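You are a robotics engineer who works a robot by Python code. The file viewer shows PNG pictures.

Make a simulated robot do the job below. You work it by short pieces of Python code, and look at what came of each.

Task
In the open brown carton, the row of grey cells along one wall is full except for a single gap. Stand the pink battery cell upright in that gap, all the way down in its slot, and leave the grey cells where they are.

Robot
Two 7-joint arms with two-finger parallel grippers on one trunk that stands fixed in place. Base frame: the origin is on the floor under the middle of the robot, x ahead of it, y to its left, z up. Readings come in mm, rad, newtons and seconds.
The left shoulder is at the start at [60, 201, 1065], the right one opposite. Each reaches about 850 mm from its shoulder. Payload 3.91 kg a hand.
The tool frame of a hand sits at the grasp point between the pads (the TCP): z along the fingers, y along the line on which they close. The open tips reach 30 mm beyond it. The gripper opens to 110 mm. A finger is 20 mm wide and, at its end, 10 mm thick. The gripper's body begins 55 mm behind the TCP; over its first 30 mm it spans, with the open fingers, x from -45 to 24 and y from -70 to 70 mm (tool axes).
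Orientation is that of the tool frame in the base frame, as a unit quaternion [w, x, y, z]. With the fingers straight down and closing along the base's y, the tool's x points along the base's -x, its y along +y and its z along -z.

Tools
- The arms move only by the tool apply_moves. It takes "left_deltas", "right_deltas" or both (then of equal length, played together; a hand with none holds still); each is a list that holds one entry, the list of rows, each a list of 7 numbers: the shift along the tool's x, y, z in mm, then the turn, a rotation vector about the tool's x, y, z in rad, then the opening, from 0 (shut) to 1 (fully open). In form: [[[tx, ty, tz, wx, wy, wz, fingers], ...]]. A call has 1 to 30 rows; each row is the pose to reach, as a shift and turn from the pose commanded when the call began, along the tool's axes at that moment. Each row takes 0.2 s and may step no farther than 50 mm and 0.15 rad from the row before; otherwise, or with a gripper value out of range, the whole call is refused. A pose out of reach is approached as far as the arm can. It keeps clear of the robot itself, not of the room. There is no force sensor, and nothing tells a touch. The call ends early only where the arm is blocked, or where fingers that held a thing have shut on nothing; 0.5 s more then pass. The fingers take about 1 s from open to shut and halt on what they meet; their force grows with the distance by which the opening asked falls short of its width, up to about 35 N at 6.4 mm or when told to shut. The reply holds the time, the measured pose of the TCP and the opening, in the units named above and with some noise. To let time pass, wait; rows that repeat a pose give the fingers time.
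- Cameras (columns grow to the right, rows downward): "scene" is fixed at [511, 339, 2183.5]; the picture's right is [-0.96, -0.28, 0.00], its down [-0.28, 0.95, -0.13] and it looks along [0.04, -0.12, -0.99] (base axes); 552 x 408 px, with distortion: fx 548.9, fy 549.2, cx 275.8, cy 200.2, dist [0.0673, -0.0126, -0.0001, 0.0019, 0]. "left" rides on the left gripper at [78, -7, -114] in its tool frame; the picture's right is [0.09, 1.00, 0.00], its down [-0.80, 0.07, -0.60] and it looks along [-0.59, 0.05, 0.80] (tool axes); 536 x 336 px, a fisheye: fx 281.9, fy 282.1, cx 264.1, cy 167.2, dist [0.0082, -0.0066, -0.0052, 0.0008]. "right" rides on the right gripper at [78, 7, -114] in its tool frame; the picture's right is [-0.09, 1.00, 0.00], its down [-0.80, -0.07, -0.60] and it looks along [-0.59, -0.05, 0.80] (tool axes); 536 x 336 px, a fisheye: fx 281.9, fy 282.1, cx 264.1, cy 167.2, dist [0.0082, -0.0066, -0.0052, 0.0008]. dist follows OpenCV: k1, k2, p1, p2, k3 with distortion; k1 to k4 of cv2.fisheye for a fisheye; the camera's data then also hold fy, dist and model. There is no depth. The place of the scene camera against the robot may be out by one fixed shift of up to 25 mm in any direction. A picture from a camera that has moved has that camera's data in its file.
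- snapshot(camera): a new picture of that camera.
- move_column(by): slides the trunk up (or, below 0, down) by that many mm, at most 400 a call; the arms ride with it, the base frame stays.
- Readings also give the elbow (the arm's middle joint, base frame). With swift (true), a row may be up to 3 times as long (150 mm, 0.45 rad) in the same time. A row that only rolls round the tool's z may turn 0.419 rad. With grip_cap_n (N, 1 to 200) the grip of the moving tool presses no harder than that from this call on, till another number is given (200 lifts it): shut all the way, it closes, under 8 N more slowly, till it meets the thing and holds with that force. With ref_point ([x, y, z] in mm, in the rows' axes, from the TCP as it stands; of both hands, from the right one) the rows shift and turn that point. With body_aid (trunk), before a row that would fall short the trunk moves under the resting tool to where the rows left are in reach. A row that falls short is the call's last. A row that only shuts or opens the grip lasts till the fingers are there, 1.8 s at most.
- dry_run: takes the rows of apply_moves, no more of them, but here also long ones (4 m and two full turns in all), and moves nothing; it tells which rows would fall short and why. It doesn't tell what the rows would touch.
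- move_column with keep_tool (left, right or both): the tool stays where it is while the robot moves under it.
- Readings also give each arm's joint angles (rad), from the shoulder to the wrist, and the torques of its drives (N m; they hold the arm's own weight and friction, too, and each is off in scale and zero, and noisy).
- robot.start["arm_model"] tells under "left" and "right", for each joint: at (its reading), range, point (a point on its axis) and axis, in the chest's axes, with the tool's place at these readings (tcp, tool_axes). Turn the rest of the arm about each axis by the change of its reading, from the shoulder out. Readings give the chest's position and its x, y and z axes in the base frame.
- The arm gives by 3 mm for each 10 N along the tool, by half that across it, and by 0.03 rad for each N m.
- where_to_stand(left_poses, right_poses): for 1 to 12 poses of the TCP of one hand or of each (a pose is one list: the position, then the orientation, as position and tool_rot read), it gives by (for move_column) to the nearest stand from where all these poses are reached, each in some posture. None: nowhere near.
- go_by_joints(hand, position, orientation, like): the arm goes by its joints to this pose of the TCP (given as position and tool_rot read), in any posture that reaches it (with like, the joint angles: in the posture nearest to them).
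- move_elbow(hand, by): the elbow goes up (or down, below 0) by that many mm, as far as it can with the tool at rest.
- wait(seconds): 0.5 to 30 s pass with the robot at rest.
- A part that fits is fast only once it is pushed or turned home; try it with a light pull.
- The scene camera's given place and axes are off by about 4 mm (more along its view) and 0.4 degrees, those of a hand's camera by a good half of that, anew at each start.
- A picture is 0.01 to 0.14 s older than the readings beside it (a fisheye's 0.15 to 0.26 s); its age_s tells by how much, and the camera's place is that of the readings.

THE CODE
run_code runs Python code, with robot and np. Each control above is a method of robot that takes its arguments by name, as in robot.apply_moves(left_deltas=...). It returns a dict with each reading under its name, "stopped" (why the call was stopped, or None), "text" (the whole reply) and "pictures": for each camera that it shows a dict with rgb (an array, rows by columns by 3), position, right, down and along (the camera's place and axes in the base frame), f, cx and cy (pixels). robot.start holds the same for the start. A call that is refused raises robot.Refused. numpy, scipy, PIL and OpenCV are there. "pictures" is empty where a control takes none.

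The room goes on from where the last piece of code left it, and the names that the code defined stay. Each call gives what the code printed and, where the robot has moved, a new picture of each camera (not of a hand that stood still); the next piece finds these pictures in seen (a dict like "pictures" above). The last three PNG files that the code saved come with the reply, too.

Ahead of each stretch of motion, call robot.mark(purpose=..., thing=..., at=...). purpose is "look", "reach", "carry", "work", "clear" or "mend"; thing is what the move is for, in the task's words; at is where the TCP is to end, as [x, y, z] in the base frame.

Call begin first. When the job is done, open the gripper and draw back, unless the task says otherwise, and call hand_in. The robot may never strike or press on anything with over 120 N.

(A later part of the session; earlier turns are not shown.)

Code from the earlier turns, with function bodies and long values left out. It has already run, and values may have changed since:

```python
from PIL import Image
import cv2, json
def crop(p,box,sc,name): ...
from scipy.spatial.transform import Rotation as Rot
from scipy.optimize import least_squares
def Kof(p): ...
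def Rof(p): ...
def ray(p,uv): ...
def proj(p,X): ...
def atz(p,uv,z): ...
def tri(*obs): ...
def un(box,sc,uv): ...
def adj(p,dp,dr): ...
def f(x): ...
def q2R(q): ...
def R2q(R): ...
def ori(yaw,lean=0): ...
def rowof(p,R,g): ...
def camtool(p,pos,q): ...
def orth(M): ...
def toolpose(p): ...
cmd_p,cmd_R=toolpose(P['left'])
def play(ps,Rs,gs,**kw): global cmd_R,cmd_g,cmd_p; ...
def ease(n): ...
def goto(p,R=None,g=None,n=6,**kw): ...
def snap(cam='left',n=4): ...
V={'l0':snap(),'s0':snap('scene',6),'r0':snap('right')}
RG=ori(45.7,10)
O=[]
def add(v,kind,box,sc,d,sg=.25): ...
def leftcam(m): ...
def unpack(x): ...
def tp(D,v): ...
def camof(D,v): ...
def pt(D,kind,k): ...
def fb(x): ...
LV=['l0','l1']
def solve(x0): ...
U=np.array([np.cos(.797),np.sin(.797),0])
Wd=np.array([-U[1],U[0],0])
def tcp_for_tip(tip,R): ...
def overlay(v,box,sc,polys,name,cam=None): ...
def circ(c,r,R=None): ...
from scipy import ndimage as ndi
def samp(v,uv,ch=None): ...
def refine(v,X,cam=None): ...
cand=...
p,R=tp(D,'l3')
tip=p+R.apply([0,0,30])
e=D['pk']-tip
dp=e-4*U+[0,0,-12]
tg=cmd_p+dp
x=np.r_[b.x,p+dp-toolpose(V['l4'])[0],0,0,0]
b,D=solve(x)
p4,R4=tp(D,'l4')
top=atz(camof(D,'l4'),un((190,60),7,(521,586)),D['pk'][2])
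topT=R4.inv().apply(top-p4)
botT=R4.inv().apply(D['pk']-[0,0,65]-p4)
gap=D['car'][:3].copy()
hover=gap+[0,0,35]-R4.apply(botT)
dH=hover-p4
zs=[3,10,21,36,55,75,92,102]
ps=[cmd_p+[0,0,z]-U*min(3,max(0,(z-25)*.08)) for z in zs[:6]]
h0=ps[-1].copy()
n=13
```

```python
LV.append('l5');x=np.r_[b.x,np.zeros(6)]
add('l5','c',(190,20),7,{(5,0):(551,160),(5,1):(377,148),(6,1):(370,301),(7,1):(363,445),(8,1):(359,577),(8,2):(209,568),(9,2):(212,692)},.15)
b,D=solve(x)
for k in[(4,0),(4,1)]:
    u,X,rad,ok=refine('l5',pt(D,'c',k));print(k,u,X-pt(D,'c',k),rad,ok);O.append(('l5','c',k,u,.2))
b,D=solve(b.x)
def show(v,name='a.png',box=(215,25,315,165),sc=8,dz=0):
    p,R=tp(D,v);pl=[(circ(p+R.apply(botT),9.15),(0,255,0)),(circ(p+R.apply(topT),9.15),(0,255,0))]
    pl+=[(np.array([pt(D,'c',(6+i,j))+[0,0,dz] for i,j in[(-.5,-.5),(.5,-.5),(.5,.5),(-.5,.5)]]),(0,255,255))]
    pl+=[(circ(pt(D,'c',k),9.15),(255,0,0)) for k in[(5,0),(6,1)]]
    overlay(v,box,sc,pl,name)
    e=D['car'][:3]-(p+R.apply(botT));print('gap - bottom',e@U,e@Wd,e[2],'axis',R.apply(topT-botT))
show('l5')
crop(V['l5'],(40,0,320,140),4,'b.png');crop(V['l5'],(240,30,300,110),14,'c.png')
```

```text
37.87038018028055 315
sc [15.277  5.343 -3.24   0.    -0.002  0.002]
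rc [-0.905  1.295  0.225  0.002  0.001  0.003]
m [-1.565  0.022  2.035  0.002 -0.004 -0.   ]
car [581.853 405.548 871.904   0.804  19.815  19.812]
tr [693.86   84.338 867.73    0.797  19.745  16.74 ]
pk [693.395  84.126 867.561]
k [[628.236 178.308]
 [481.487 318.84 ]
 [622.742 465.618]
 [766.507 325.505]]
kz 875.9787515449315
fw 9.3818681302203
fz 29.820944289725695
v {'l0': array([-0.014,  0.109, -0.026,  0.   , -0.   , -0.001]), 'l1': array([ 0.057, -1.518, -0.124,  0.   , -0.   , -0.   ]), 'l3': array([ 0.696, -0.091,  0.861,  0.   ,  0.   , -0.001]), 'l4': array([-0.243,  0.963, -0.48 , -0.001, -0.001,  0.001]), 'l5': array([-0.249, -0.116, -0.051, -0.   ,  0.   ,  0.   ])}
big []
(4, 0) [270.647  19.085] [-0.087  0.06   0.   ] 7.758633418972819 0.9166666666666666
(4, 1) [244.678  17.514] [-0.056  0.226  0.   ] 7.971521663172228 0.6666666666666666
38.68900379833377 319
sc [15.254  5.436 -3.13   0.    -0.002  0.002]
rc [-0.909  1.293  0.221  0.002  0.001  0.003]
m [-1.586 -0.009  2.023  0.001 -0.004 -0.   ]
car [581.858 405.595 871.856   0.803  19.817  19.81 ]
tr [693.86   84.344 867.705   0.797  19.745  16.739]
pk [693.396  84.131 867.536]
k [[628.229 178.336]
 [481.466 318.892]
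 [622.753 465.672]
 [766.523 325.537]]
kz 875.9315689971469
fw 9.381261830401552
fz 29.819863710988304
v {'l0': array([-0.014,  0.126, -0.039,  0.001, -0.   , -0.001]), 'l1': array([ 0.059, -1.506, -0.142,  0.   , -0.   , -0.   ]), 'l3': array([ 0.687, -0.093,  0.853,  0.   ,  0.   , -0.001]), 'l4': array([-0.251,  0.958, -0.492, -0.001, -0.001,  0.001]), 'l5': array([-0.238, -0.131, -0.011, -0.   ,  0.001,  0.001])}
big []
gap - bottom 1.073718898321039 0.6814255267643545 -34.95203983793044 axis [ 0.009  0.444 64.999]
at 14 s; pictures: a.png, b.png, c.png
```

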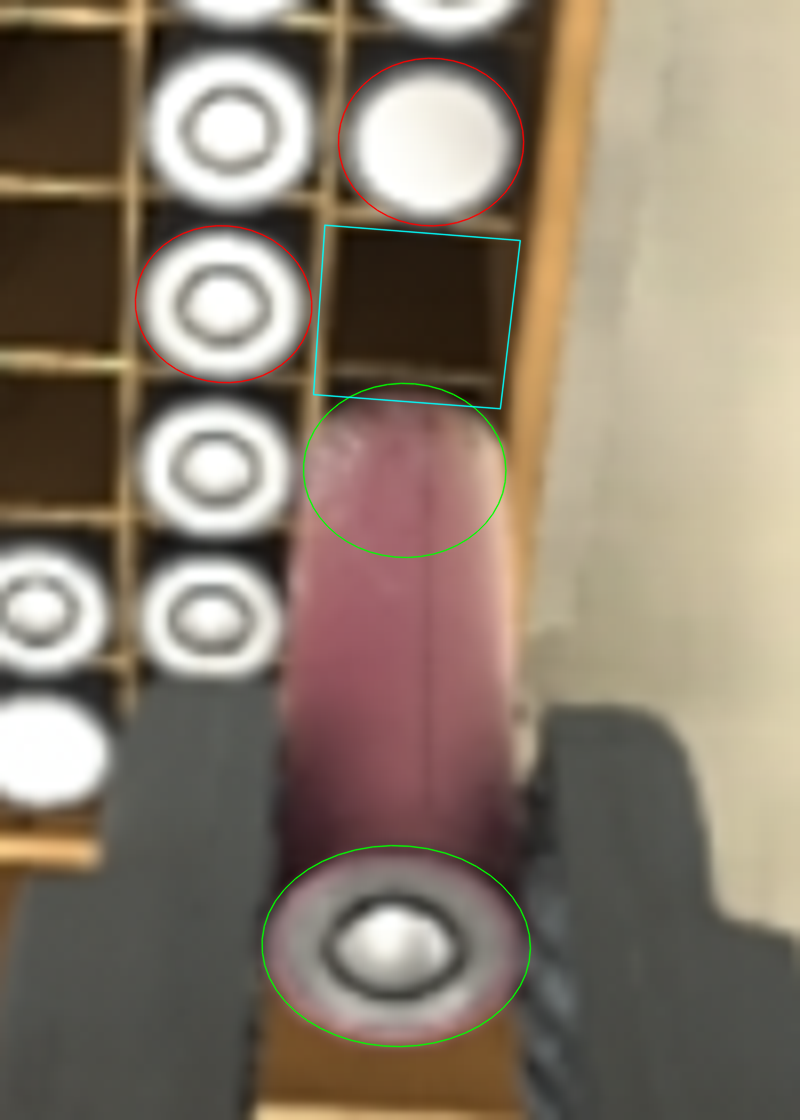

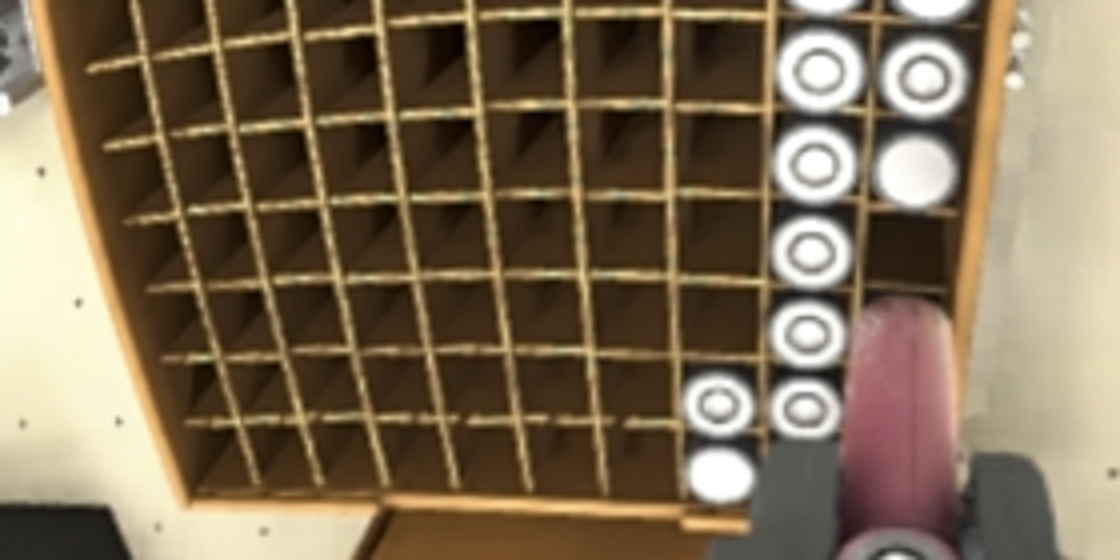

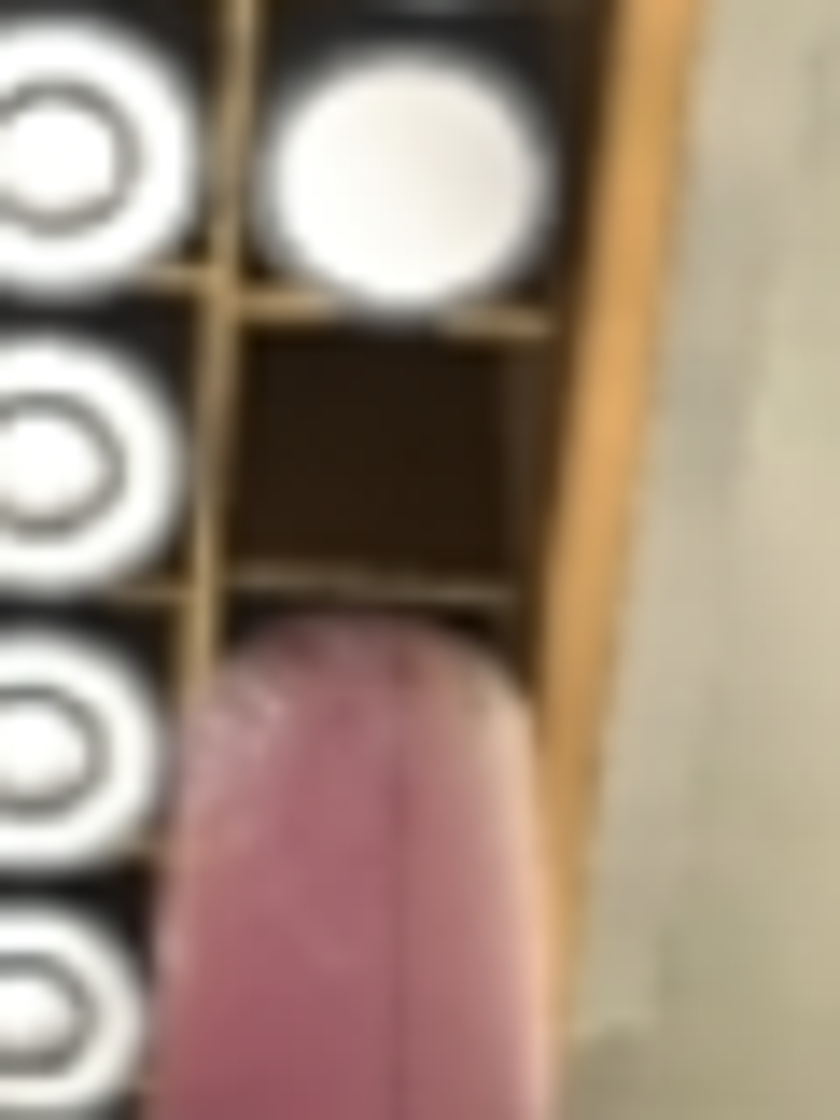

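```python
def ridge(v,k0,k1,axis,dz):
    # profile across a divider, averaged along it
    cam=camof(D,v);o=np.arange(-4,4.01,.1);u=pt(D,'c',(1,0))-pt(D,'c',(0,0)) if axis==0 else pt(D,'c',(0,1))-pt(D,'c',(0,0));u/=np.linalg.norm(u)
    A=np.linspace(pt(D,'c',k0),pt(D,'c',k1),15)+[0,0,dz]
    I=samp(v,proj(cam,(A[:,None]+o[None,:,None]*u).reshape(-1,3))).reshape(15,-1).mean(0)
    k=I.argmax();w=np.clip(I-(I.max()+I.min())/2,0,None)*(abs(o-o[k])<1.5);return round((w*o).sum()/w.sum(),2)
for dz in(-5,-6,-7):
    print(dz)
    for j in(0,2,3,4): print(' U',j,[float(ridge('l5',(i+.5,j-.25),(i+.5,j+.25),0,dz)) for i in(3,4,5,6,7,8)])
    print(' W',[float(ridge('l5',(5.75,j+.5),(6.25,j+.5),1,dz)) for j in range(2,9)])
    print(' l0U',[float(ridge('l0',(i+.5,2.75),(i+.5,3.25),0,dz)) for i in range(1,7)],' l0W',[float(ridge('l0',(2.75,j+.5),(3.25,j+.5),1,dz)) for j in range(2,7)])
    print(' l1W',[float(ridge('l1',(1.75,j+.5),(2.25,j+.5),1,dz)) for j in range(2,9)])
np.set_printoptions(linewidth=220)
im=V['l5']['f32']
print('cols',np.arange(249,284))
for ch in(0,1):
    for y in list(range(70,92))+[95,100,105]: print(y,' '.join('%3d'%a for a in im[y,249:284,ch]))
    print()
```

```text
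[-3.32, -2.3, -2.82, 3.44, -2.92, -3.39]
 U 2 [0.44, 0.35, -0.21, 0.7, 0.78, 0.2]
 U 3 [-0.04, -0.24, 0.69, 0.18, 0.86, 0.13]
 U 4 [-0.33, -0.22, 0.31, 0.18, 0.31, 0.24]
 W [0.78, 1.17, 1.59, 1.97, 2.42, 2.67, 3.14]
 l0U [0.4, 0.39, 0.01, 0.01, 0.69, 0.3]  l0W [1.49, 1.67, 1.99, 2.38, 1.9]
 l1W [-3.43, -3.37, -3.19, -3.11, -2.81, -2.55, -2.28]
-7
 U 0 [-3.27, -1.99, -2.61, 3.59, -2.48, -3.37]
 U 2 [0.68, 0.68, 0.21, 1.21, 1.38, 0.89]
 U 3 [0.2, 0.09, 1.12, 0.7, 1.47, 0.81]
 U 4 [-0.09, 0.1, 0.73, 0.69, 0.91, 0.95]
 W [0.99, 1.46, 1.97, 2.44, 2.99, 3.24, 3.57]
 l0U [0.83, 0.88, 0.59, 0.6, 1.32, 1.0]  l0W [1.99, 2.19, 2.6, 2.86, 2.62]
 l1W [-3.71, -3.69, -3.59, -3.57, -3.41, -3.27, -2.99]
cols [249 250 251 252 253 254 255 256 257 258 259 260 261 262 263 264 265 266 267 268 269 270 271 272 273 274 275 276 277 278 279 280 281 282 283]
70 132  96  66  51  93 160 113  73  74  82  81  77  75  71  68  67  65  57  52  52  53  46  43  43  42  40  41  51  64  92 149 189 206 207 200
71  98  86  84  83 109 159 118  85  88  97  96  93  92  87  83  86  85  77  72  73  75  68  67  68  68  63  61  62  66  94 157 193 207 205 196
72  97 100 104 114 139 166 107  56  48  53  53  60  64  63  64  74  78  79  81  82  86  85  91  97  94  90  88  79  71  96 162 195 205 202 193
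73  56  59  62  84 131 166 103  43  29  32  36  43  50  55  60  64  63  63  60  55  53  50  48  49  50  56  67  68  66  97 163 196 204 200 192
74  33  34  41  76 133 169 101  40  33  45  58  69  80  89  93  93  90  90  88  82  78  67  49  32  25  32  49  59  63  97 164 195 203 197 188
75  32  32  40  79 136 167  98  46  52  70  81  87  94 103 114 120 114 112 111 108 108 104  92  76  58  42  47  55  64 100 164 194 201 194 184
76  49  34  41  82 139 164 107  77  88  98 106 104 104 112 123 132 129 126 123 118 124 131 127 116 101  82  66  58  66 107 167 193 199 191 180
77  87  51  45  86 141 166 131 120 125 124 126 127 124 124 131 136 137 136 129 121 129 143 147 142 133 127 105  76  70 112 169 192 197 188 179
78 132  82  58  92 147 170 153 147 150 148 142 146 144 141 142 142 142 141 137 128 134 147 156 156 151 157 147 111  82 114 169 191 193 187 183
79 174 119  80 103 159 174 160 154 161 171 163 155 152 151 151 149 150 152 149 144 148 156 164 166 163 170 179 153 114 124 170 190 190 183 183
80 215 156 102 113 162 174 169 160 160 171 187 170 158 156 153 148 152 156 154 150 154 161 169 171 166 174 197 195 163 140 171 188 187 181 184
81 242 190 130 126 163 180 187 177 167 170 180 170 160 156 152 149 153 159 161 157 160 164 170 176 178 187 208 216 196 154 173 188 186 180 189
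82 249 210 152 137 163 175 186 181 179 183 175 169 162 156 156 156 157 162 162 157 161 164 171 177 182 195 212 223 208 164 175 189 183 180 193
83 250 217 159 142 165 177 182 179 181 185 172 168 162 158 161 160 160 163 160 155 161 165 171 177 183 197 212 222 213 176 180 188 181 176 191
84 248 213 156 139 167 186 185 179 177 177 170 167 162 160 162 162 162 161 157 154 162 167 172 178 183 196 209 221 218 190 187 188 178 170 188
85 248 202 145 136 165 184 184 179 175 176 171 166 162 161 164 164 163 161 156 152 160 167 172 178 183 192 206 220 220 196 190 188 177 169 193
86 245 192 134 136 175 188 185 178 174 172 170 164 163 162 165 165 164 161 154 148 157 167 172 176 182 191 205 220 222 199 192 189 179 175 193
87 220 165 119 137 179 185 177 173 173 170 169 166 163 163 164 165 164 162 156 149 158 167 173 176 182 189 203 219 224 204 194 189 181 177 191
88 179 127 106 140 179 179 174 177 178 173 169 163 163 164 165 165 165 163 157 149 159 167 171 176 180 189 202 219 227 211 198 189 182 180 188
89 152 116 115 149 180 178 176 182 181 174 169 162 162 164 165 165 164 163 157 152 160 166 171 174 180 189 202 218 227 215 201 190 184 183 188
90 129 118 130 160 183 182 178 179 176 169 168 163 163 163 164 163 163 161 157 155 162 167 171 174 180 189 200 215 227 215 201 190 186 189 189
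91  69  81 120 160 182 179 176 173 169 167 167 165 164 164 164 163 160 159 157 156 162 168 171 174 179 186 196 213 225 218 204 191 187 190 188
95  30  63 129 169 175 168 167 168 165 163 164 165 165 164 163 163 164 164 161 155 162 167 170 171 176 185 192 206 222 229 215 197 186 185 181
100 159 113 141 166 170 164 162 162 161 160 160 160 159 158 159 159 160 160 157 151 159 164 167 169 174 179 187 199 217 230 211 194 189 186 184
105 169 130 141 154 156 155 155 155 153 154 154 154 154 154 154 155 155 155 152 147 153 158 160 161 164 168 174 185 205 223 199 174 162 156 155

70 127  88  55  37  73 137  92  56  58  67  65  61  58  56  53  52  50  43  37  39  39  32  28  28  27  26  26  34  43  63 111 144 158 159 157
71  87  73  69  64  86 135  97  69  75  83  82  79  76  72  68  71  70  63  58  60  60  54  52  53  52  48  46  45  45  65 118 148 158 158 155
72  85  86  88  94 115 142  87  42  38  43  42  47  50  49  49  59  63  64  66  67  71  71  77  82  80  76  73  63  50  67 122 149 157 156 154
73  46  47  48  65 107 141  84  32  21  24  25  30  35  39  42  46  45  44  42  37  36  35  34  36  37  44  53  52  45  68 124 150 156 155 154
74  26  26  30  58 110 145  82  28  24  34  42  50  58  66  69  69  65  65  64  59  56  47  32  18  12  19  35  43  43  69 125 150 155 152 152
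75  29  26  30  62 113 143  79  32  39  52  59  60  65  73  84  90  83  81  80  77  78  77  68  56  42  28  33  38  42  71 125 149 154 150 148
76  47  29  31  65 115 139  85  59  69  75  78  72  69  76  88  97  93  90  87  81  88  96  96  89  79  64  50  40  44  76 128 148 152 147 145
77  85  47  35  68 117 139 106  97 101  96  94  91  86  85  91  96  97  96  89  80  88 103 111 110 107 105  86  56  46  80 129 147 150 146 146
78 131  78  48  74 123 142 126 120 122 118 107 107 102  98  98  98  98  98  93  84  91 105 117 121 121 132 125  89  57  81 128 145 147 145 152
79 173 116  71  85 133 145 130 124 131 138 127 114 108 104 103 100 102 105 103  98 102 112 123 129 130 142 153 128  86  89 129 144 145 144 153
80 215 153  93  96 136 144 137 128 127 136 149 128 111 106 101  96 101 107 107 104 107 116 126 132 132 143 167 166 133 103 128 142 143 144 156
81 241 187 122 108 137 149 154 143 131 132 139 125 111 104  98  96 101 109 112 110 112 117 126 136 141 154 176 185 163 116 129 142 142 145 164
82 249 208 144 120 136 143 152 145 140 142 131 121 111 103 102 101 104 110 113 109 112 117 125 135 144 160 180 189 172 124 131 143 141 146 169
83 249 215 151 124 137 143 146 141 140 141 125 118 109 103 106 104 105 109 109 105 111 115 123 133 143 161 178 188 176 135 136 142 139 142 169
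84 248 210 147 119 136 149 146 138 133 131 120 114 106 103 106 106 106 106 105 102 110 115 123 133 143 158 173 185 180 148 142 143 136 138 167
85 248 199 135 114 133 146 144 135 129 126 118 110 105 103 106 107 107 106 102  98 107 114 122 132 141 153 170 184 182 154 145 143 136 139 173
86 245 188 122 113 141 148 142 132 124 119 115 107 104 103 107 107 107 105  98  93 102 113 120 128 138 150 167 183 184 157 146 145 140 146 174
87 219 160 105 110 143 142 130 124 121 117 113 108 104 103 105 106 107 105  99  92 101 112 120 126 135 147 164 182 186 162 149 145 143 149 173
88 176 118  87 109 139 132 125 127 126 119 112 104 103 104 105 106 107 105  99  92 102 111 118 124 133 145 162 181 187 168 153 146 146 154 172
89 145 102  91 114 136 129 125 129 128 118 111 102 101 103 104 105 105 103  99  95 103 110 117 123 131 145 162 180 188 172 155 146 149 158 172
90 118 100 102 122 137 132 124 125 121 113 109 103 102 103 104 103 102 101  98  97 105 111 116 121 130 143 158 176 187 173 156 148 152 166 173
91  57  63  92 121 135 127 121 117 112 109 108 105 104 103 103 101  99  99  98  98 105 112 116 121 129 139 153 172 185 175 159 149 153 168 173
95  22  45  99 126 123 111 107 107 104 103 103 104 104 103 101 101 102 104 102  98 105 110 113 117 123 135 146 162 179 185 171 157 157 166 168
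100 154  97 108 119 113 103  99  99  97  96  96  96  97  96  97  98  99 100  99  94 102 107 110 113 120 126 137 151 171 186 170 162 168 172 173
105 158 105  99  99  95  91  91  91  89  89  90  90  90  90  92  93  94  95  93  91  97 102 103 106 110 115 123 136 159 181 165 148 145 144 144
at 14 s; pictures: none, as the robot has not moved
```

```python
def reg(va,vb,c,rad,rin=0):
    yy,xx=np.mgrid[-rad:rad+.1:.5,-rad:rad+.1:.5];m=(np.hypot(xx,yy/.75)<=rad)&(np.hypot(xx,yy/.75)>=rin);uv=np.c_[xx[m],yy[m]]+c;A=samp(va,uv)
    o=least_squares(lambda a:samp(vb,uv+a[:2])*a[2]+a[3]-A,[0,0,1,0],diff_step=None,x_scale=[.1,.1,.01,1]);return o.x,np.std(o.fun)
c=un((190,60),7,(521,586));print(reg('l4','l5',c,12),reg('l4','l5',c,12,6.5),reg('l4','l5',np.array([178.,214]),10),reg('l4','l5',np.array([363.,225]),10))
ct=leftcam(D['m'])
p4,R4=tp(D,'l4');top=atz(camof(D,'l4'),c,D['pk'][2]);topT=R4.inv().apply(top-p4);botT=R4.inv().apply(D['pk']-[0,0,65]-p4);print(topT,botT)
def sil(topT,botT,rad=9.15):
    q=proj(ct,np.r_[circ(topT,rad,R4.inv()),circ(botT,rad,R4.inv())]).astype(np.float32);return cv2.convexHull(q)[:,0]
def span(h,y):
    o=[]
    for a,b_ in zip(h,np.roll(h,1,0)):
        if (a[1]-y)*(b_[1]-y)<0:o.append(a[0]+(y-a[1])/(b_[1]-a[1])*(b_[0]-a[0]))
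    return np.sort(o)
h=sil(topT,botT);print(h[:,1].min())
for y in(74,75,76,77,78,79,80,82,84,88,91,95,100,105):print(y,span(h,y))
im=V['l5']['f32'];ch=im[...,0]+im[...,2]-2*im[...,1]
for y in(78,80,82,84,88,91,95,100,105):print(y,' '.join('%3d'%a for a in im[y,247:284,2]))
for y in range(150,161):print(y,im[y,262:266].mean(0))
print(h[:,1].max())
Image.fromarray(np.clip(ch[55:165,235:295]*3+80,0,255).astype(np.uint8)).resize((600,1100),Image.BICUBIC).save('a.png')
```

```text
(array([-0.001, -0.009,  1.011,  2.869]), np.float64(8.99998008013812)) (array([ 0.016, -0.002,  0.971,  6.495]), np.float64(6.698729278497738)) (array([-0.001,  0.084,  0.918,  7.918]), np.float64(10.006237753676896)) (array([-0.004,  0.004,  0.859,  5.729]), np.float64(4.374989954155164))
[-4.888  0.202 18.868] [ 6.522 -0.116 82.859]
72.512726
74 [258.668 271.383]
75 [256.979 273.043]
76 [255.756 274.288]
77 [254.822 275.261]
78 [254.091 276.038]
79 [253.516 276.627]
80 [253.068 277.069]
82 [252.571 277.637]
84 [252.358 277.788]
88 [252.007 277.991]
91 [251.744 278.142]
95 [251.393 278.345]
100 [250.954 278.598]
105 [250.515 278.851]
78 227 187 128  73  36  52  94 115 107 110 116 113 103 104 100  96  97  97  98  97  91  80  83  93 102 104 102 112 105  68  30  43  79  89  90  93 109
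80 230 241 209 146  84  80 119 130 128 123 123 133 147 127 112 107 103  98 103 108 107 101 102 107 113 116 113 122 146 142 103  63  78  87  88  95 117
82 177 237 243 201 137 113 129 137 148 142 139 141 132 122 113 106 105 105 107 113 114 109 110 111 116 122 128 140 157 164 141  82  79  87  87 101 134
84 171 231 242 204 143 116 133 147 145 137 133 132 122 118 110 108 110 111 110 110 108 104 109 112 116 123 129 141 154 161 149 106  90  87  84  95 134
88 241 214 167 109  79 102 132 128 122 126 127 123 117 110 109 110 111 112 113 111 105  96 103 110 115 119 124 134 147 160 158 128 102  92  97 114 142
91  94  66  44  48  76 108 125 120 118 117 115 114 115 113 111 110 110 109 106 105 103 102 107 112 115 118 122 130 140 154 159 138 110  97 108 133 145
95  53  31  19  40  94 122 121 112 110 112 110 108 109 111 111 110 109 109 110 110 106 101 107 111 113 114 119 128 136 147 156 150 123 106 113 133 141
100 218 202 149  93 105 116 114 106 104 105 104 104 105 105 105 104 105 106 106 106 103  98 105 109 111 113 118 122 130 141 154 157 131 120 132 142 146
105 230 204 150 100  97 100  99  97  98  98  98  98  98  98  99  99 100 101 101 102  99  95 100 105 105 107 110 113 119 129 148 162 137 117 115 116 117
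150 [130.417 130.083 123.667]
151 [168.792 166.083 159.5  ]
152 [171.208 161.667 156.958]
153 [162.208 140.25  138.375]
154 [169.125 134.75  130.792]
155 [142.208 102.333  87.792]
156 [117.5    78.542  50.417]
157 [114.125  77.542  41.   ]
158 [114.292  78.708  39.75 ]
159 [112.458  77.042  38.542]
160 [111.375  76.208  38.167]
155.29259
at 14 s; pictures: a.png
```

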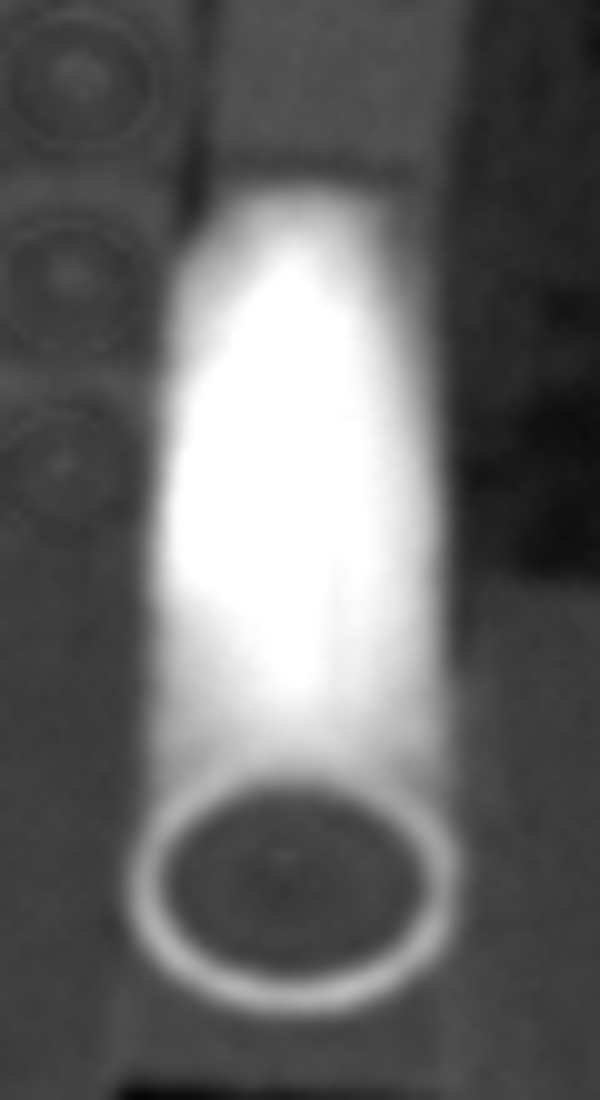

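```python
botT=botT+R4.inv().apply(.2*U-.1*Wd)
U=np.array([np.cos(D['car'][3]),np.sin(D['car'][3]),0]);Wd=np.array([-U[1],U[0],0])
gap=D['car'][:3].copy()
print('wall inner',(atz(camof(D,'l5'),[278.5,72],876)-gap)@Wd)
p5,R5=tp(D,'l5');dR=Rot.from_rotvec([.005,0,0])
tgt=gap+[0,0,6]-(dR*R5).apply(botT);print(tgt-p5)
r=goto(cmd_p+tgt-p5,dR*cmd_R,n=5)
robot.wait(seconds=.5)
V['l6']=snap(n=6);print(toolpose(V['l6'])[0],tgt)
crop(V['l6'],(190,20,350,170),7,'a.png')
```

```text
wall inner 10.435462193246405
[ -0.006   0.667 -28.88 ]
stopped None {'clock': 15.2, 'left_position': [576.7, 398.8, 960.0], 'left_tool_rot': [0.079, -0.385, 0.919, 0.034], 'left_gripper_width': 17.2, 'left_joint angles': [0.161, 0.695, -0.164, 1.241, -0.379, 0.986, 0.674], 'left_joint torques': [-5.44, -16.32, 1.32, -5.64, -0.13, -0.24, 0.07], 'chest position': [2.0, 0.2, 1066.3]}
[578.14  399.895 961.166] [576.189 399.667 960.586]
at 16 s; pictures: scene, left, a.png
```

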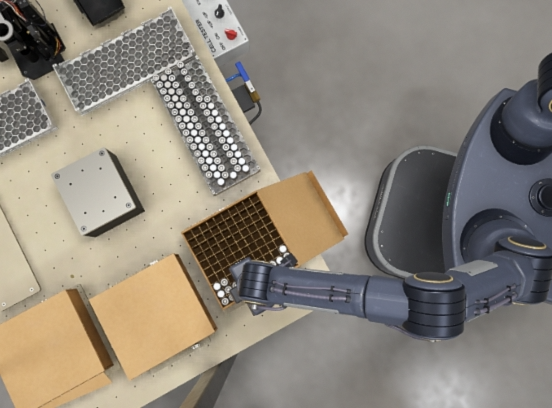

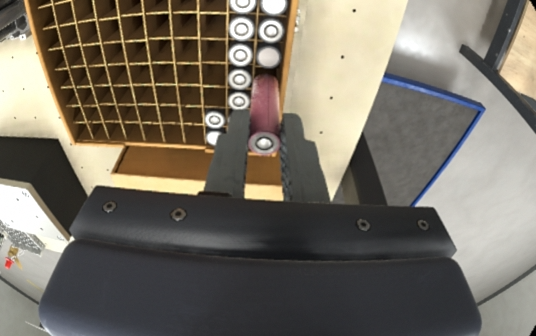

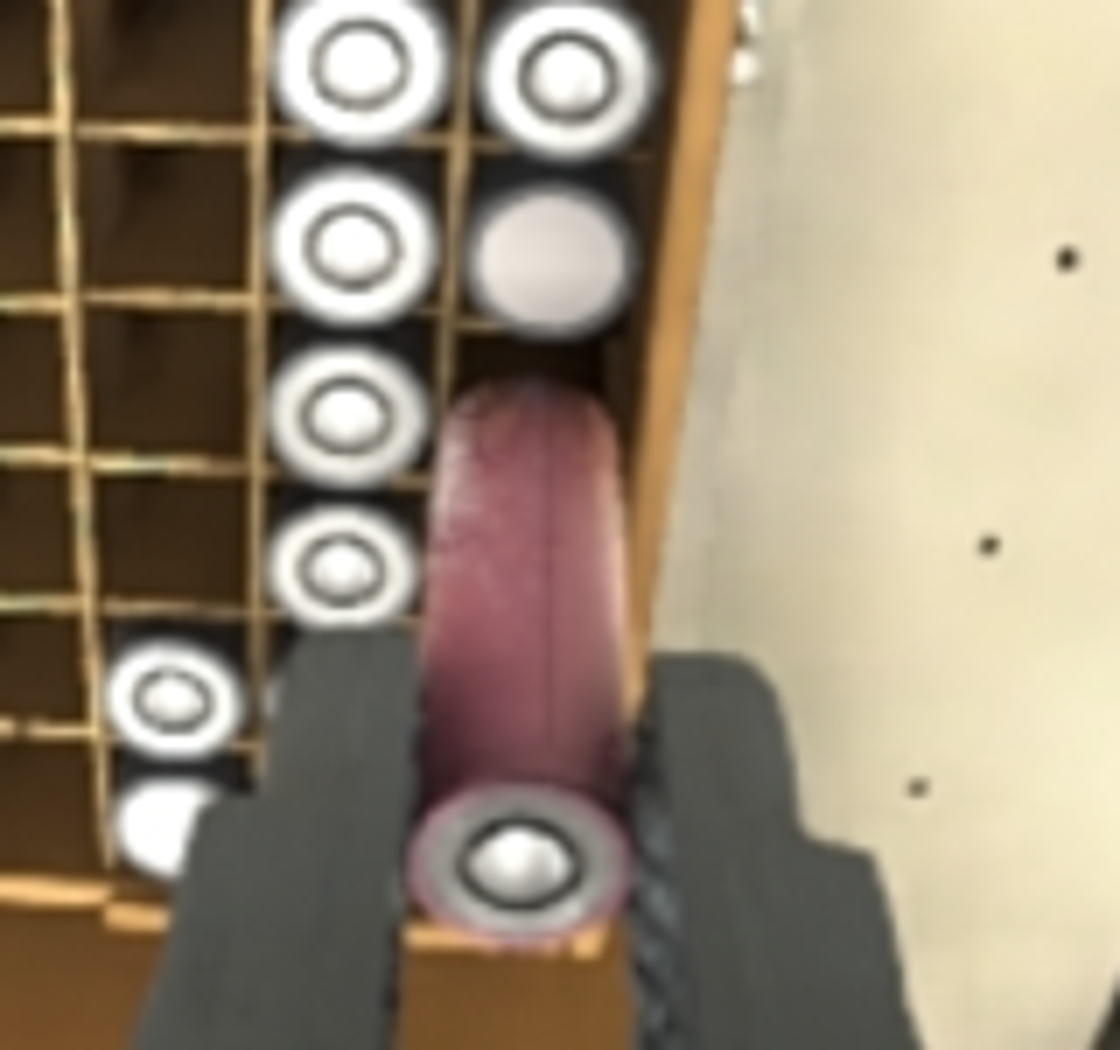

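```python
def ring(v,X,cam):
    t=np.linspace(0,2*np.pi,60,endpoint=False);from scipy.optimize import minimize
    g=ndi.spline_filter(V[v]['f32'].mean(2))
    def c(a):
        q=proj(cam,X+np.c_[a[0]+a[2]*np.cos(t),a[1]+a[2]*np.sin(t),0*t]);return ndi.map_coordinates(g,[q[:,1],q[:,0]],prefilter=False,mode='nearest').mean()
    o=minimize(c,[0,0,4.6],method='Nelder-Mead',options=dict(initial_simplex=[[0,0,4.6],[.3,0,4.6],[0,.3,4.6],[0,0,4.9]],xatol=.005));Y=X+[o.x[0],o.x[1],0];return proj(cam,Y),o.x
LV.append('l6');x=np.r_[b.x,tgt-toolpose(V['l6'])[0],0,0,0];D=unpack(x)
g6={(4,0):(567,77),(4,1):(360,64),(5,1):(353,247),(6,1):(347,415),(7,1):(342,568),(8,2):(172,699)}
O[:]=[o for o in O if not(o[0]=='l5')]
for k,u in g6.items():
    uu,a=ring('l6',atz(camof(D,'l6'),un((190,20),7,u),gap[2]),camof(D,'l6'));O.append(('l6','c',k,uu,.08));print(k,a)
for k in list(g6)+[(8,1)]:
    uu,a=ring('l5',pt(D,'c',k),camof(D,'l5'));O.append(('l5','c',k,uu,.08));print(k,a)
b,D=solve(x);show('l5');show('l6')
print([(o[0],o[2],np.round(proj(camof(D,o[0]),pt(D,'c',o[2]))-o[3],2).tolist()) for o in O if o[0] in('l5','l6')])
p6,R6=tp(D,'l6');print('pink ring',ring('l6',p6+R6.apply(topT),camof(D,'l6')))
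im=V['l6']['f32']
for y in range(69,82):print(y,' '.join('%3d'%a for a in im[y,251:281,0]))
ct=leftcam(D['m']);h=sil(topT,botT);print(h[:,1].min(),[span(h,y) for y in(75,77,79)])
```

```text
(4, 0) [-0.047  0.121  4.216]
(4, 1) [0.068 0.047 4.237]
(5, 1) [ 0.079 -0.013  4.242]
(6, 1) [0.155 0.115 4.29 ]
(7, 1) [0.192 0.214 4.225]
(8, 2) [0.164 0.173 4.136]
(4, 0) [-0.094  0.105  4.203]
(4, 1) [0.05  0.075 4.198]
(5, 1) [0.053 0.06  4.175]
(6, 1) [0.042 0.044 4.227]
(7, 1) [ 0.039 -0.031  4.146]
(8, 2) [ 0.191 -0.058  4.036]
(8, 1) [ 0.082 -0.059  4.118]
38.88245968232842 333
sc [15.897  5.233 -2.351  0.001 -0.002  0.001]
rc [-0.87   1.319  0.265  0.002  0.     0.003]
m [-1.345 -0.052  2.116  0.001 -0.005  0.   ]
car [582.208 405.987 872.177   0.803  19.824  19.94 ]
tr [694.025  84.451 867.832   0.796  19.748  16.759]
pk [693.571  84.239 867.65 ]
k [[628.491 178.528]
 [481.763 319.241]
 [623.28  466.044]
 [766.888 325.688]]
kz 876.1604142251692
fw 9.390462606759286
fz 29.800686495602037
v {'l0': array([ 0.005,  0.363, -0.016,  0.001, -0.   , -0.001]), 'l1': array([ 0.198, -1.442, -0.037,  0.   , -0.   , -0.001]), 'l3': array([ 0.832, -0.013,  0.972,  0.   ,  0.   , -0.001]), 'l4': array([-0.076,  1.063, -0.389, -0.001, -0.001,  0.   ]), 'l5': array([ 0.102, -0.031,  0.18 ,  0.   ,  0.   ,  0.001]), 'l6': array([-1.506, -0.491, -0.502,  0.   ,  0.   ,  0.   ])}
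big []
gap - bottom 0.9445603329028484 0.9216116934427837 -34.72667411768225 axis [-0.193  0.318 65.   ]
gap - bottom 0.6614879390714815 0.7360628588148639 -5.733555973241664 axis [-0.161  0.293 65.001]
[('l6', (4, 0), [-0.02, 0.09]), ('l6', (4, 1), [-0.01, -0.05]), ('l6', (5, 1), [0.01, -0.02]), ('l6', (6, 1), [0.0, -0.06]), ('l6', (7, 1), [0.03, 0.03]), ('l6', (8, 2), [-0.01, 0.02]), ('l5', (4, 0), [0.0, 0.06]), ('l5', (4, 1), [-0.02, -0.05]), ('l5', (5, 1), [-0.02, -0.02]), ('l5', (6, 1), [-0.03, -0.0]), ('l5', (7, 1), [0.02, 0.05]), ('l5', (8, 2), [-0.0, -0.05]), ('l5', (8, 1), [0.06, 0.02])]
pink ring (array([263.866, 143.066]), array([-0.041, -0.177,  4.405]))
69  38  76 113  87  48  27  25  27  26  27  26  26  26  27  28  27  26  26  25  23  22  20  18  15  16  32  44  45  43  49
70  39  76 113  85  46  27  27  28  28  27  27  28  28  27  26  26  25  24  22  20  18  18  16  15  17  33  46  47  45  49
71  41  80 117  86  46  27  27  28  28  28  28  29  28  29  28  28  27  27  24  22  21  20  17  15  17  32  45  46  46  50
72  43  85 122  88  46  29  28  29  29  29  29  29  30  30  30  30  29  28  25  23  22  20  19  16  18  32  44  46  46  51
73  44  84 118  83  44  28  27  28  32  32  31  34  36  38  40  39  36  30  27  25  22  20  19  17  18  32  45  47  45  49
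74  47  78 109  70  36  27  30  39  48  45  47  50  51  51  56  56  51  41  37  32  27  23  19  16  17  32  45  47  46  50
75  59  79 102  61  33  38  51  66  71  62  61  62  63  68  70  67  62  54  50  47  44  38  31  23  19  31  45  47  47  51
76  78  85  98  60  53  71  80  83  84  75  72  73  76  81  79  77  73  67  63  62  60  57  53  48  33  33  44  48  49  53
77  92  89  98  69  85 105 105  90  87  85  83  86  89  89  87  87  85  77  75  74  73  72  74  79  62  46  45  48  48  55
78  97  87 100  94 109 118 110  92  88  96 100 103 104  97  94  95  93  87  86  84  82  82  87 101  91  67  48  48  49  58
79 102  87 110 125 121 113 103  95 101 112 117 118 114 105 103 104 102  95  95  93  92  91  93 108 111  90  62  49  49  62
80 101  93 126 147 145 136 124 115 120 122 124 124 117 109 108 109 107 101 102 102 101  99  99 112 121 114  90  57  51  68
81  93  98 140 158 153 143 131 124 128 129 128 124 118 116 116 116 113 106 109 111 110 108 107 118 131 133 113  66  52  71
72.64553 [array([257.001, 272.678], dtype=float32), array([254.757, 274.971], dtype=float32), array([253.397, 276.364], dtype=float32)]
at 16 s; pictures: a.png
```

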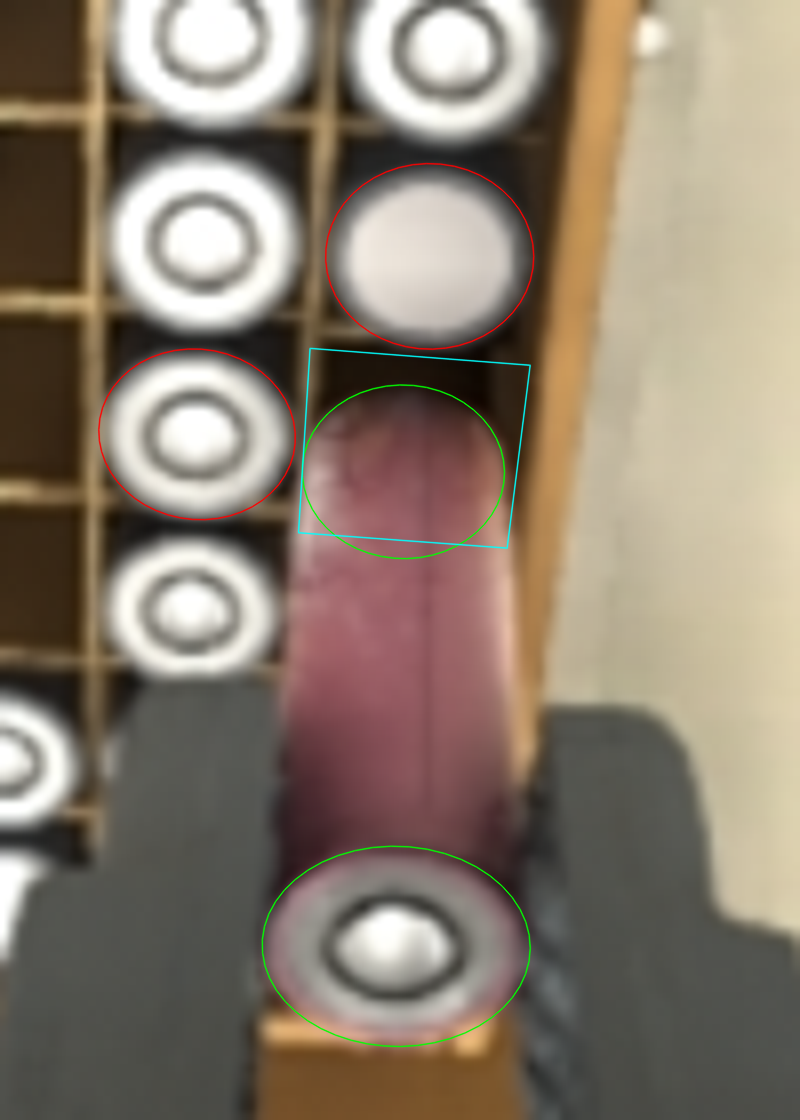

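```python
gap=D['car'][:3].copy()
def locate(v,guess,keys=None,show_=True):
    # pose of the hand from the rings, rotation held near the reading
    pr,Rr=toolpose(V[v]);D['v'][v]=np.r_[guess-pr,0,0,0];keys=keys or list(g6)
    for it in range(3):
        cam=camof(D,v);ob=[(k,ring(v,pt(D,'c',k),cam)[0]) for k in keys]
        def ff(a):
            D['v'][v]=a;c=camof(D,v);return np.r_[np.ravel([(proj(c,pt(D,'c',k))-u)/.07 for k,u in ob]),a[3:]/.001,(a[:3]-(guess-pr))/1.5]
        o=least_squares(ff,D['v'][v].copy(),loss='soft_l1',x_scale=[1,1,1,.002,.002,.002]);D['v'][v]=o.x
    print('res',np.round(o.fun,1));p,R=tp(D,v);print('tcp',p,'vs expected',p-guess,'top shift',reg('l5',v,c,12)[0][:2])
    if show_:show(v)
    return p,R
dp=.5*U+.75*Wd;ps=[cmd_p+dp*.8+[0,0,-2],cmd_p+dp+[0,0,-4.5],cmd_p+dp+[0,0,-6.3]];g=p6+ps[-1]-cmd_p
r=play(ps,[cmd_R]*3,[0]*3);robot.wait(seconds=.5)
V['l7']=snap(n=6);p7,R7=locate('l7',g)
```

```text
stopped None {'clock': 16.6, 'left_position': [577.6, 400.2, 953.7], 'left_tool_rot': [0.079, -0.385, 0.919, 0.034], 'left_gripper_width': 17.2, 'left_joint angles': [0.166, 0.703, -0.164, 1.246, -0.379, 0.97, 0.674], 'left_joint torques': [-5.65, -16.77, 1.42, -5.82, -0.03, -0.21, 0.02], 'chest position': [2.0, 0.2, 1066.3]}
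res [ 0.3  1.6 -0.5 -0.1 -0.1 -0.9 -0.2  0.1  0.9 -1.7 -0.2  1.  -0.  -0.   0.1  0.1  0.1  0.1]
tcp [576.522 400.418 954.468] vs expected [0.08  0.133 0.103] top shift [-0.004  0.002]
gap - bottom -0.24465925095633834 -0.08014863596560946 0.43859347865759446 axis [-0.285  0.135 65.001]
at 17 s; pictures: scene, left, a.png
```

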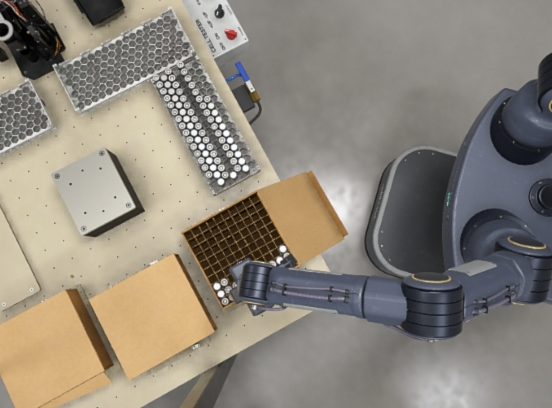

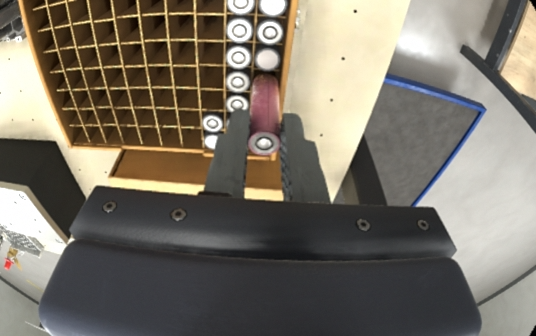

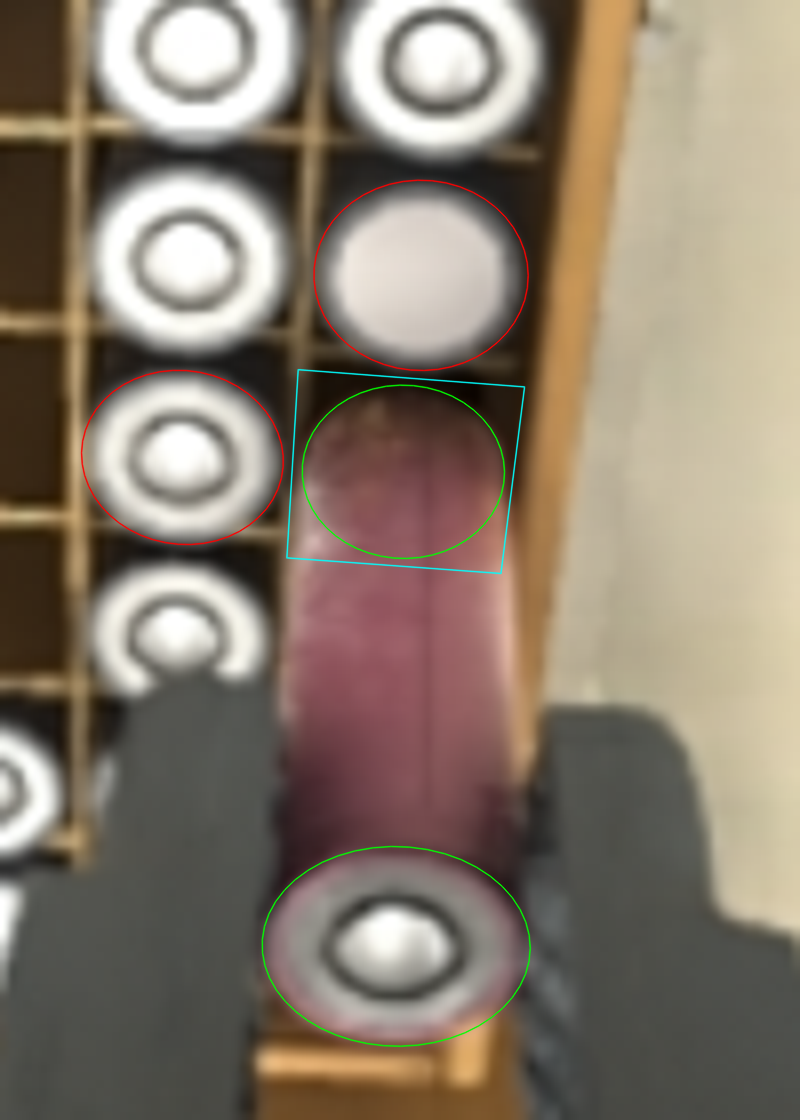

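```python
dp=-.35*U;ps=[cmd_p+dp+[0,0,-z] for z in(1.5,3.5,6,8.5)];g=p7+ps[-1]-cmd_p
r=play(ps,[cmd_R]*4,[0]*4);w=robot.wait(seconds=.5);print(w['left_joint torques'])
V['l8']=snap(n=6);p8,R8=locate('l8',g,[(4,0),(4,1),(5,1),(6,1),(8,2)])
```

```text
stopped None {'clock': 18.3, 'left_position': [576.8, 399.6, 945.3], 'left_tool_rot': [0.08, -0.385, 0.919, 0.035], 'left_gripper_width': 17.2, 'left_joint angles': [0.168, 0.714, -0.168, 1.257, -0.379, 0.949, 0.677], 'left_joint torques': [-5.52, -16.51, 1.63, -6.01, 0.0, -0.01, 0.02], 'chest position': [2.1, 0.2, 1066.3]}
[-6.07, -16.88, 1.46, -5.92, -0.08, -0.09, 0.05]
res [ 0.1  1.4 -0.4  0.   0.2 -1.6 -0.3 -1.1  0.4  1.3  0.1 -0.2  0.3 -0.  -0.2  0. ]
tcp [576.216 399.827 945.98 ] vs expected [-0.063 -0.339  0.013] top shift [-0.004 -0.001]
gap - bottom 0.48469576079570925 0.2604221327626377 8.93451971124216 axis [-0.319  0.268 65.   ]
at 19 s; pictures: scene, left, a.png
```

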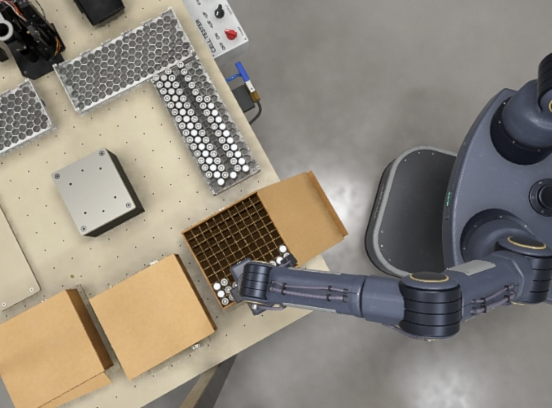

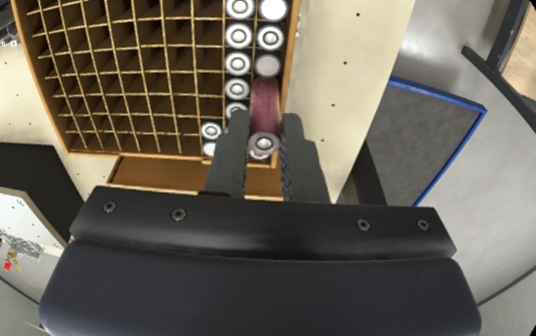

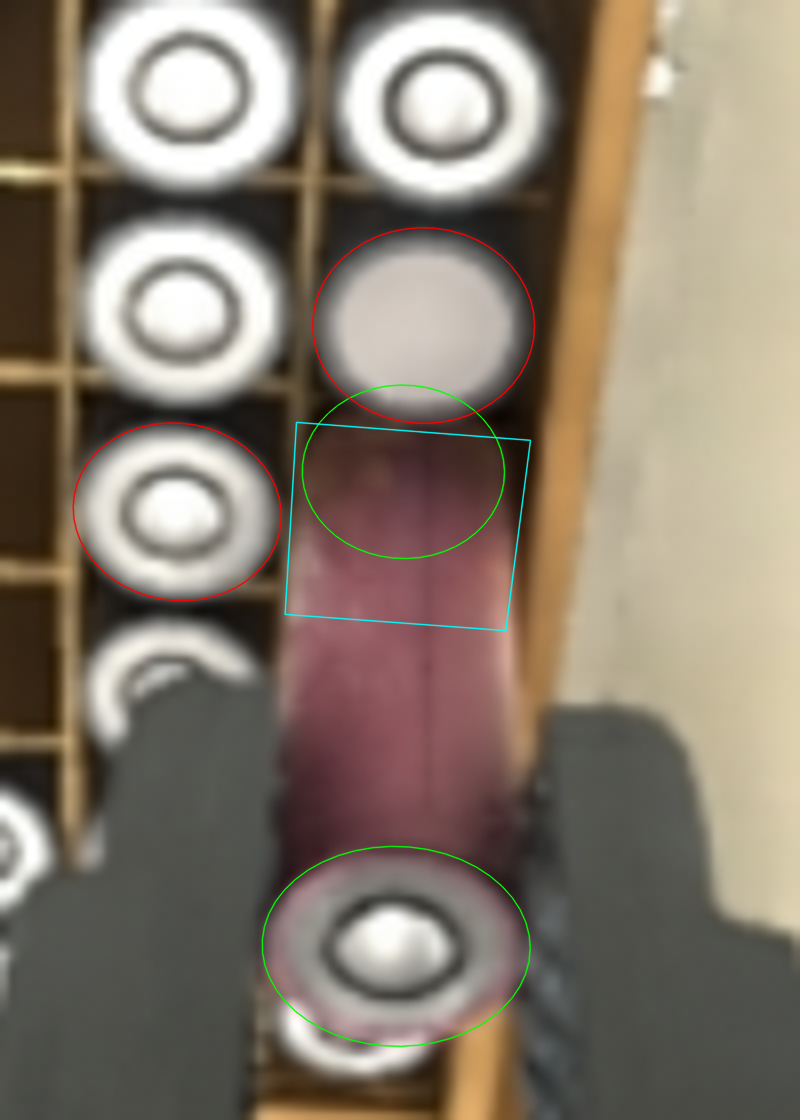

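```python
dz=909.3-p8[2];dp=.35*U+.1*Wd
ps=[cmd_p+dp*min(1,3*t)+[0,0,dz*t] for t in ease(8)];g=p8+ps[-1]-cmd_p
r=play(ps,[cmd_R]*8,[0]*8);w=robot.wait(seconds=.5);print(w['left_joint torques'])
V['l9']=snap(n=6);p9,R9=locate('l9',g,[(4,0),(4,1),(5,1),(3,1)])
crop(V['l9'],(170,20,370,200),5,'b.png')
```

```text
stopped None {'clock': 20.5, 'left_position': [577.4, 399.5, 909.8], 'left_tool_rot': [0.08, -0.385, 0.919, 0.035], 'left_gripper_width': 17.2, 'left_joint angles': [0.185, 0.768, -0.176, 1.281, -0.382, 0.867, 0.689], 'left_joint torques': [-5.31, -15.58, 1.33, -5.03, 0.1, 0.08, 0.02], 'chest position': [2.0, 0.2, 1066.3]}
[-6.25, -15.96, 1.41, -4.84, 0.04, 0.04, 0.06]
res [-0.2  0.8 -0.4  0.3 -0.1 -0.4  0.8 -0.6  0.1  0.1 -1.  -0.1 -0.3  0.6]
tcp [576.185 399.719 910.133] vs expected [-0.202 -0.429  0.833] top shift [-0.001  0.002]
gap - bottom 0.6050638254244497 0.26972152158591484 44.78417673672698 axis [-0.284  0.257 65.   ]
at 21 s; pictures: scene, left, a.png, b.png
```

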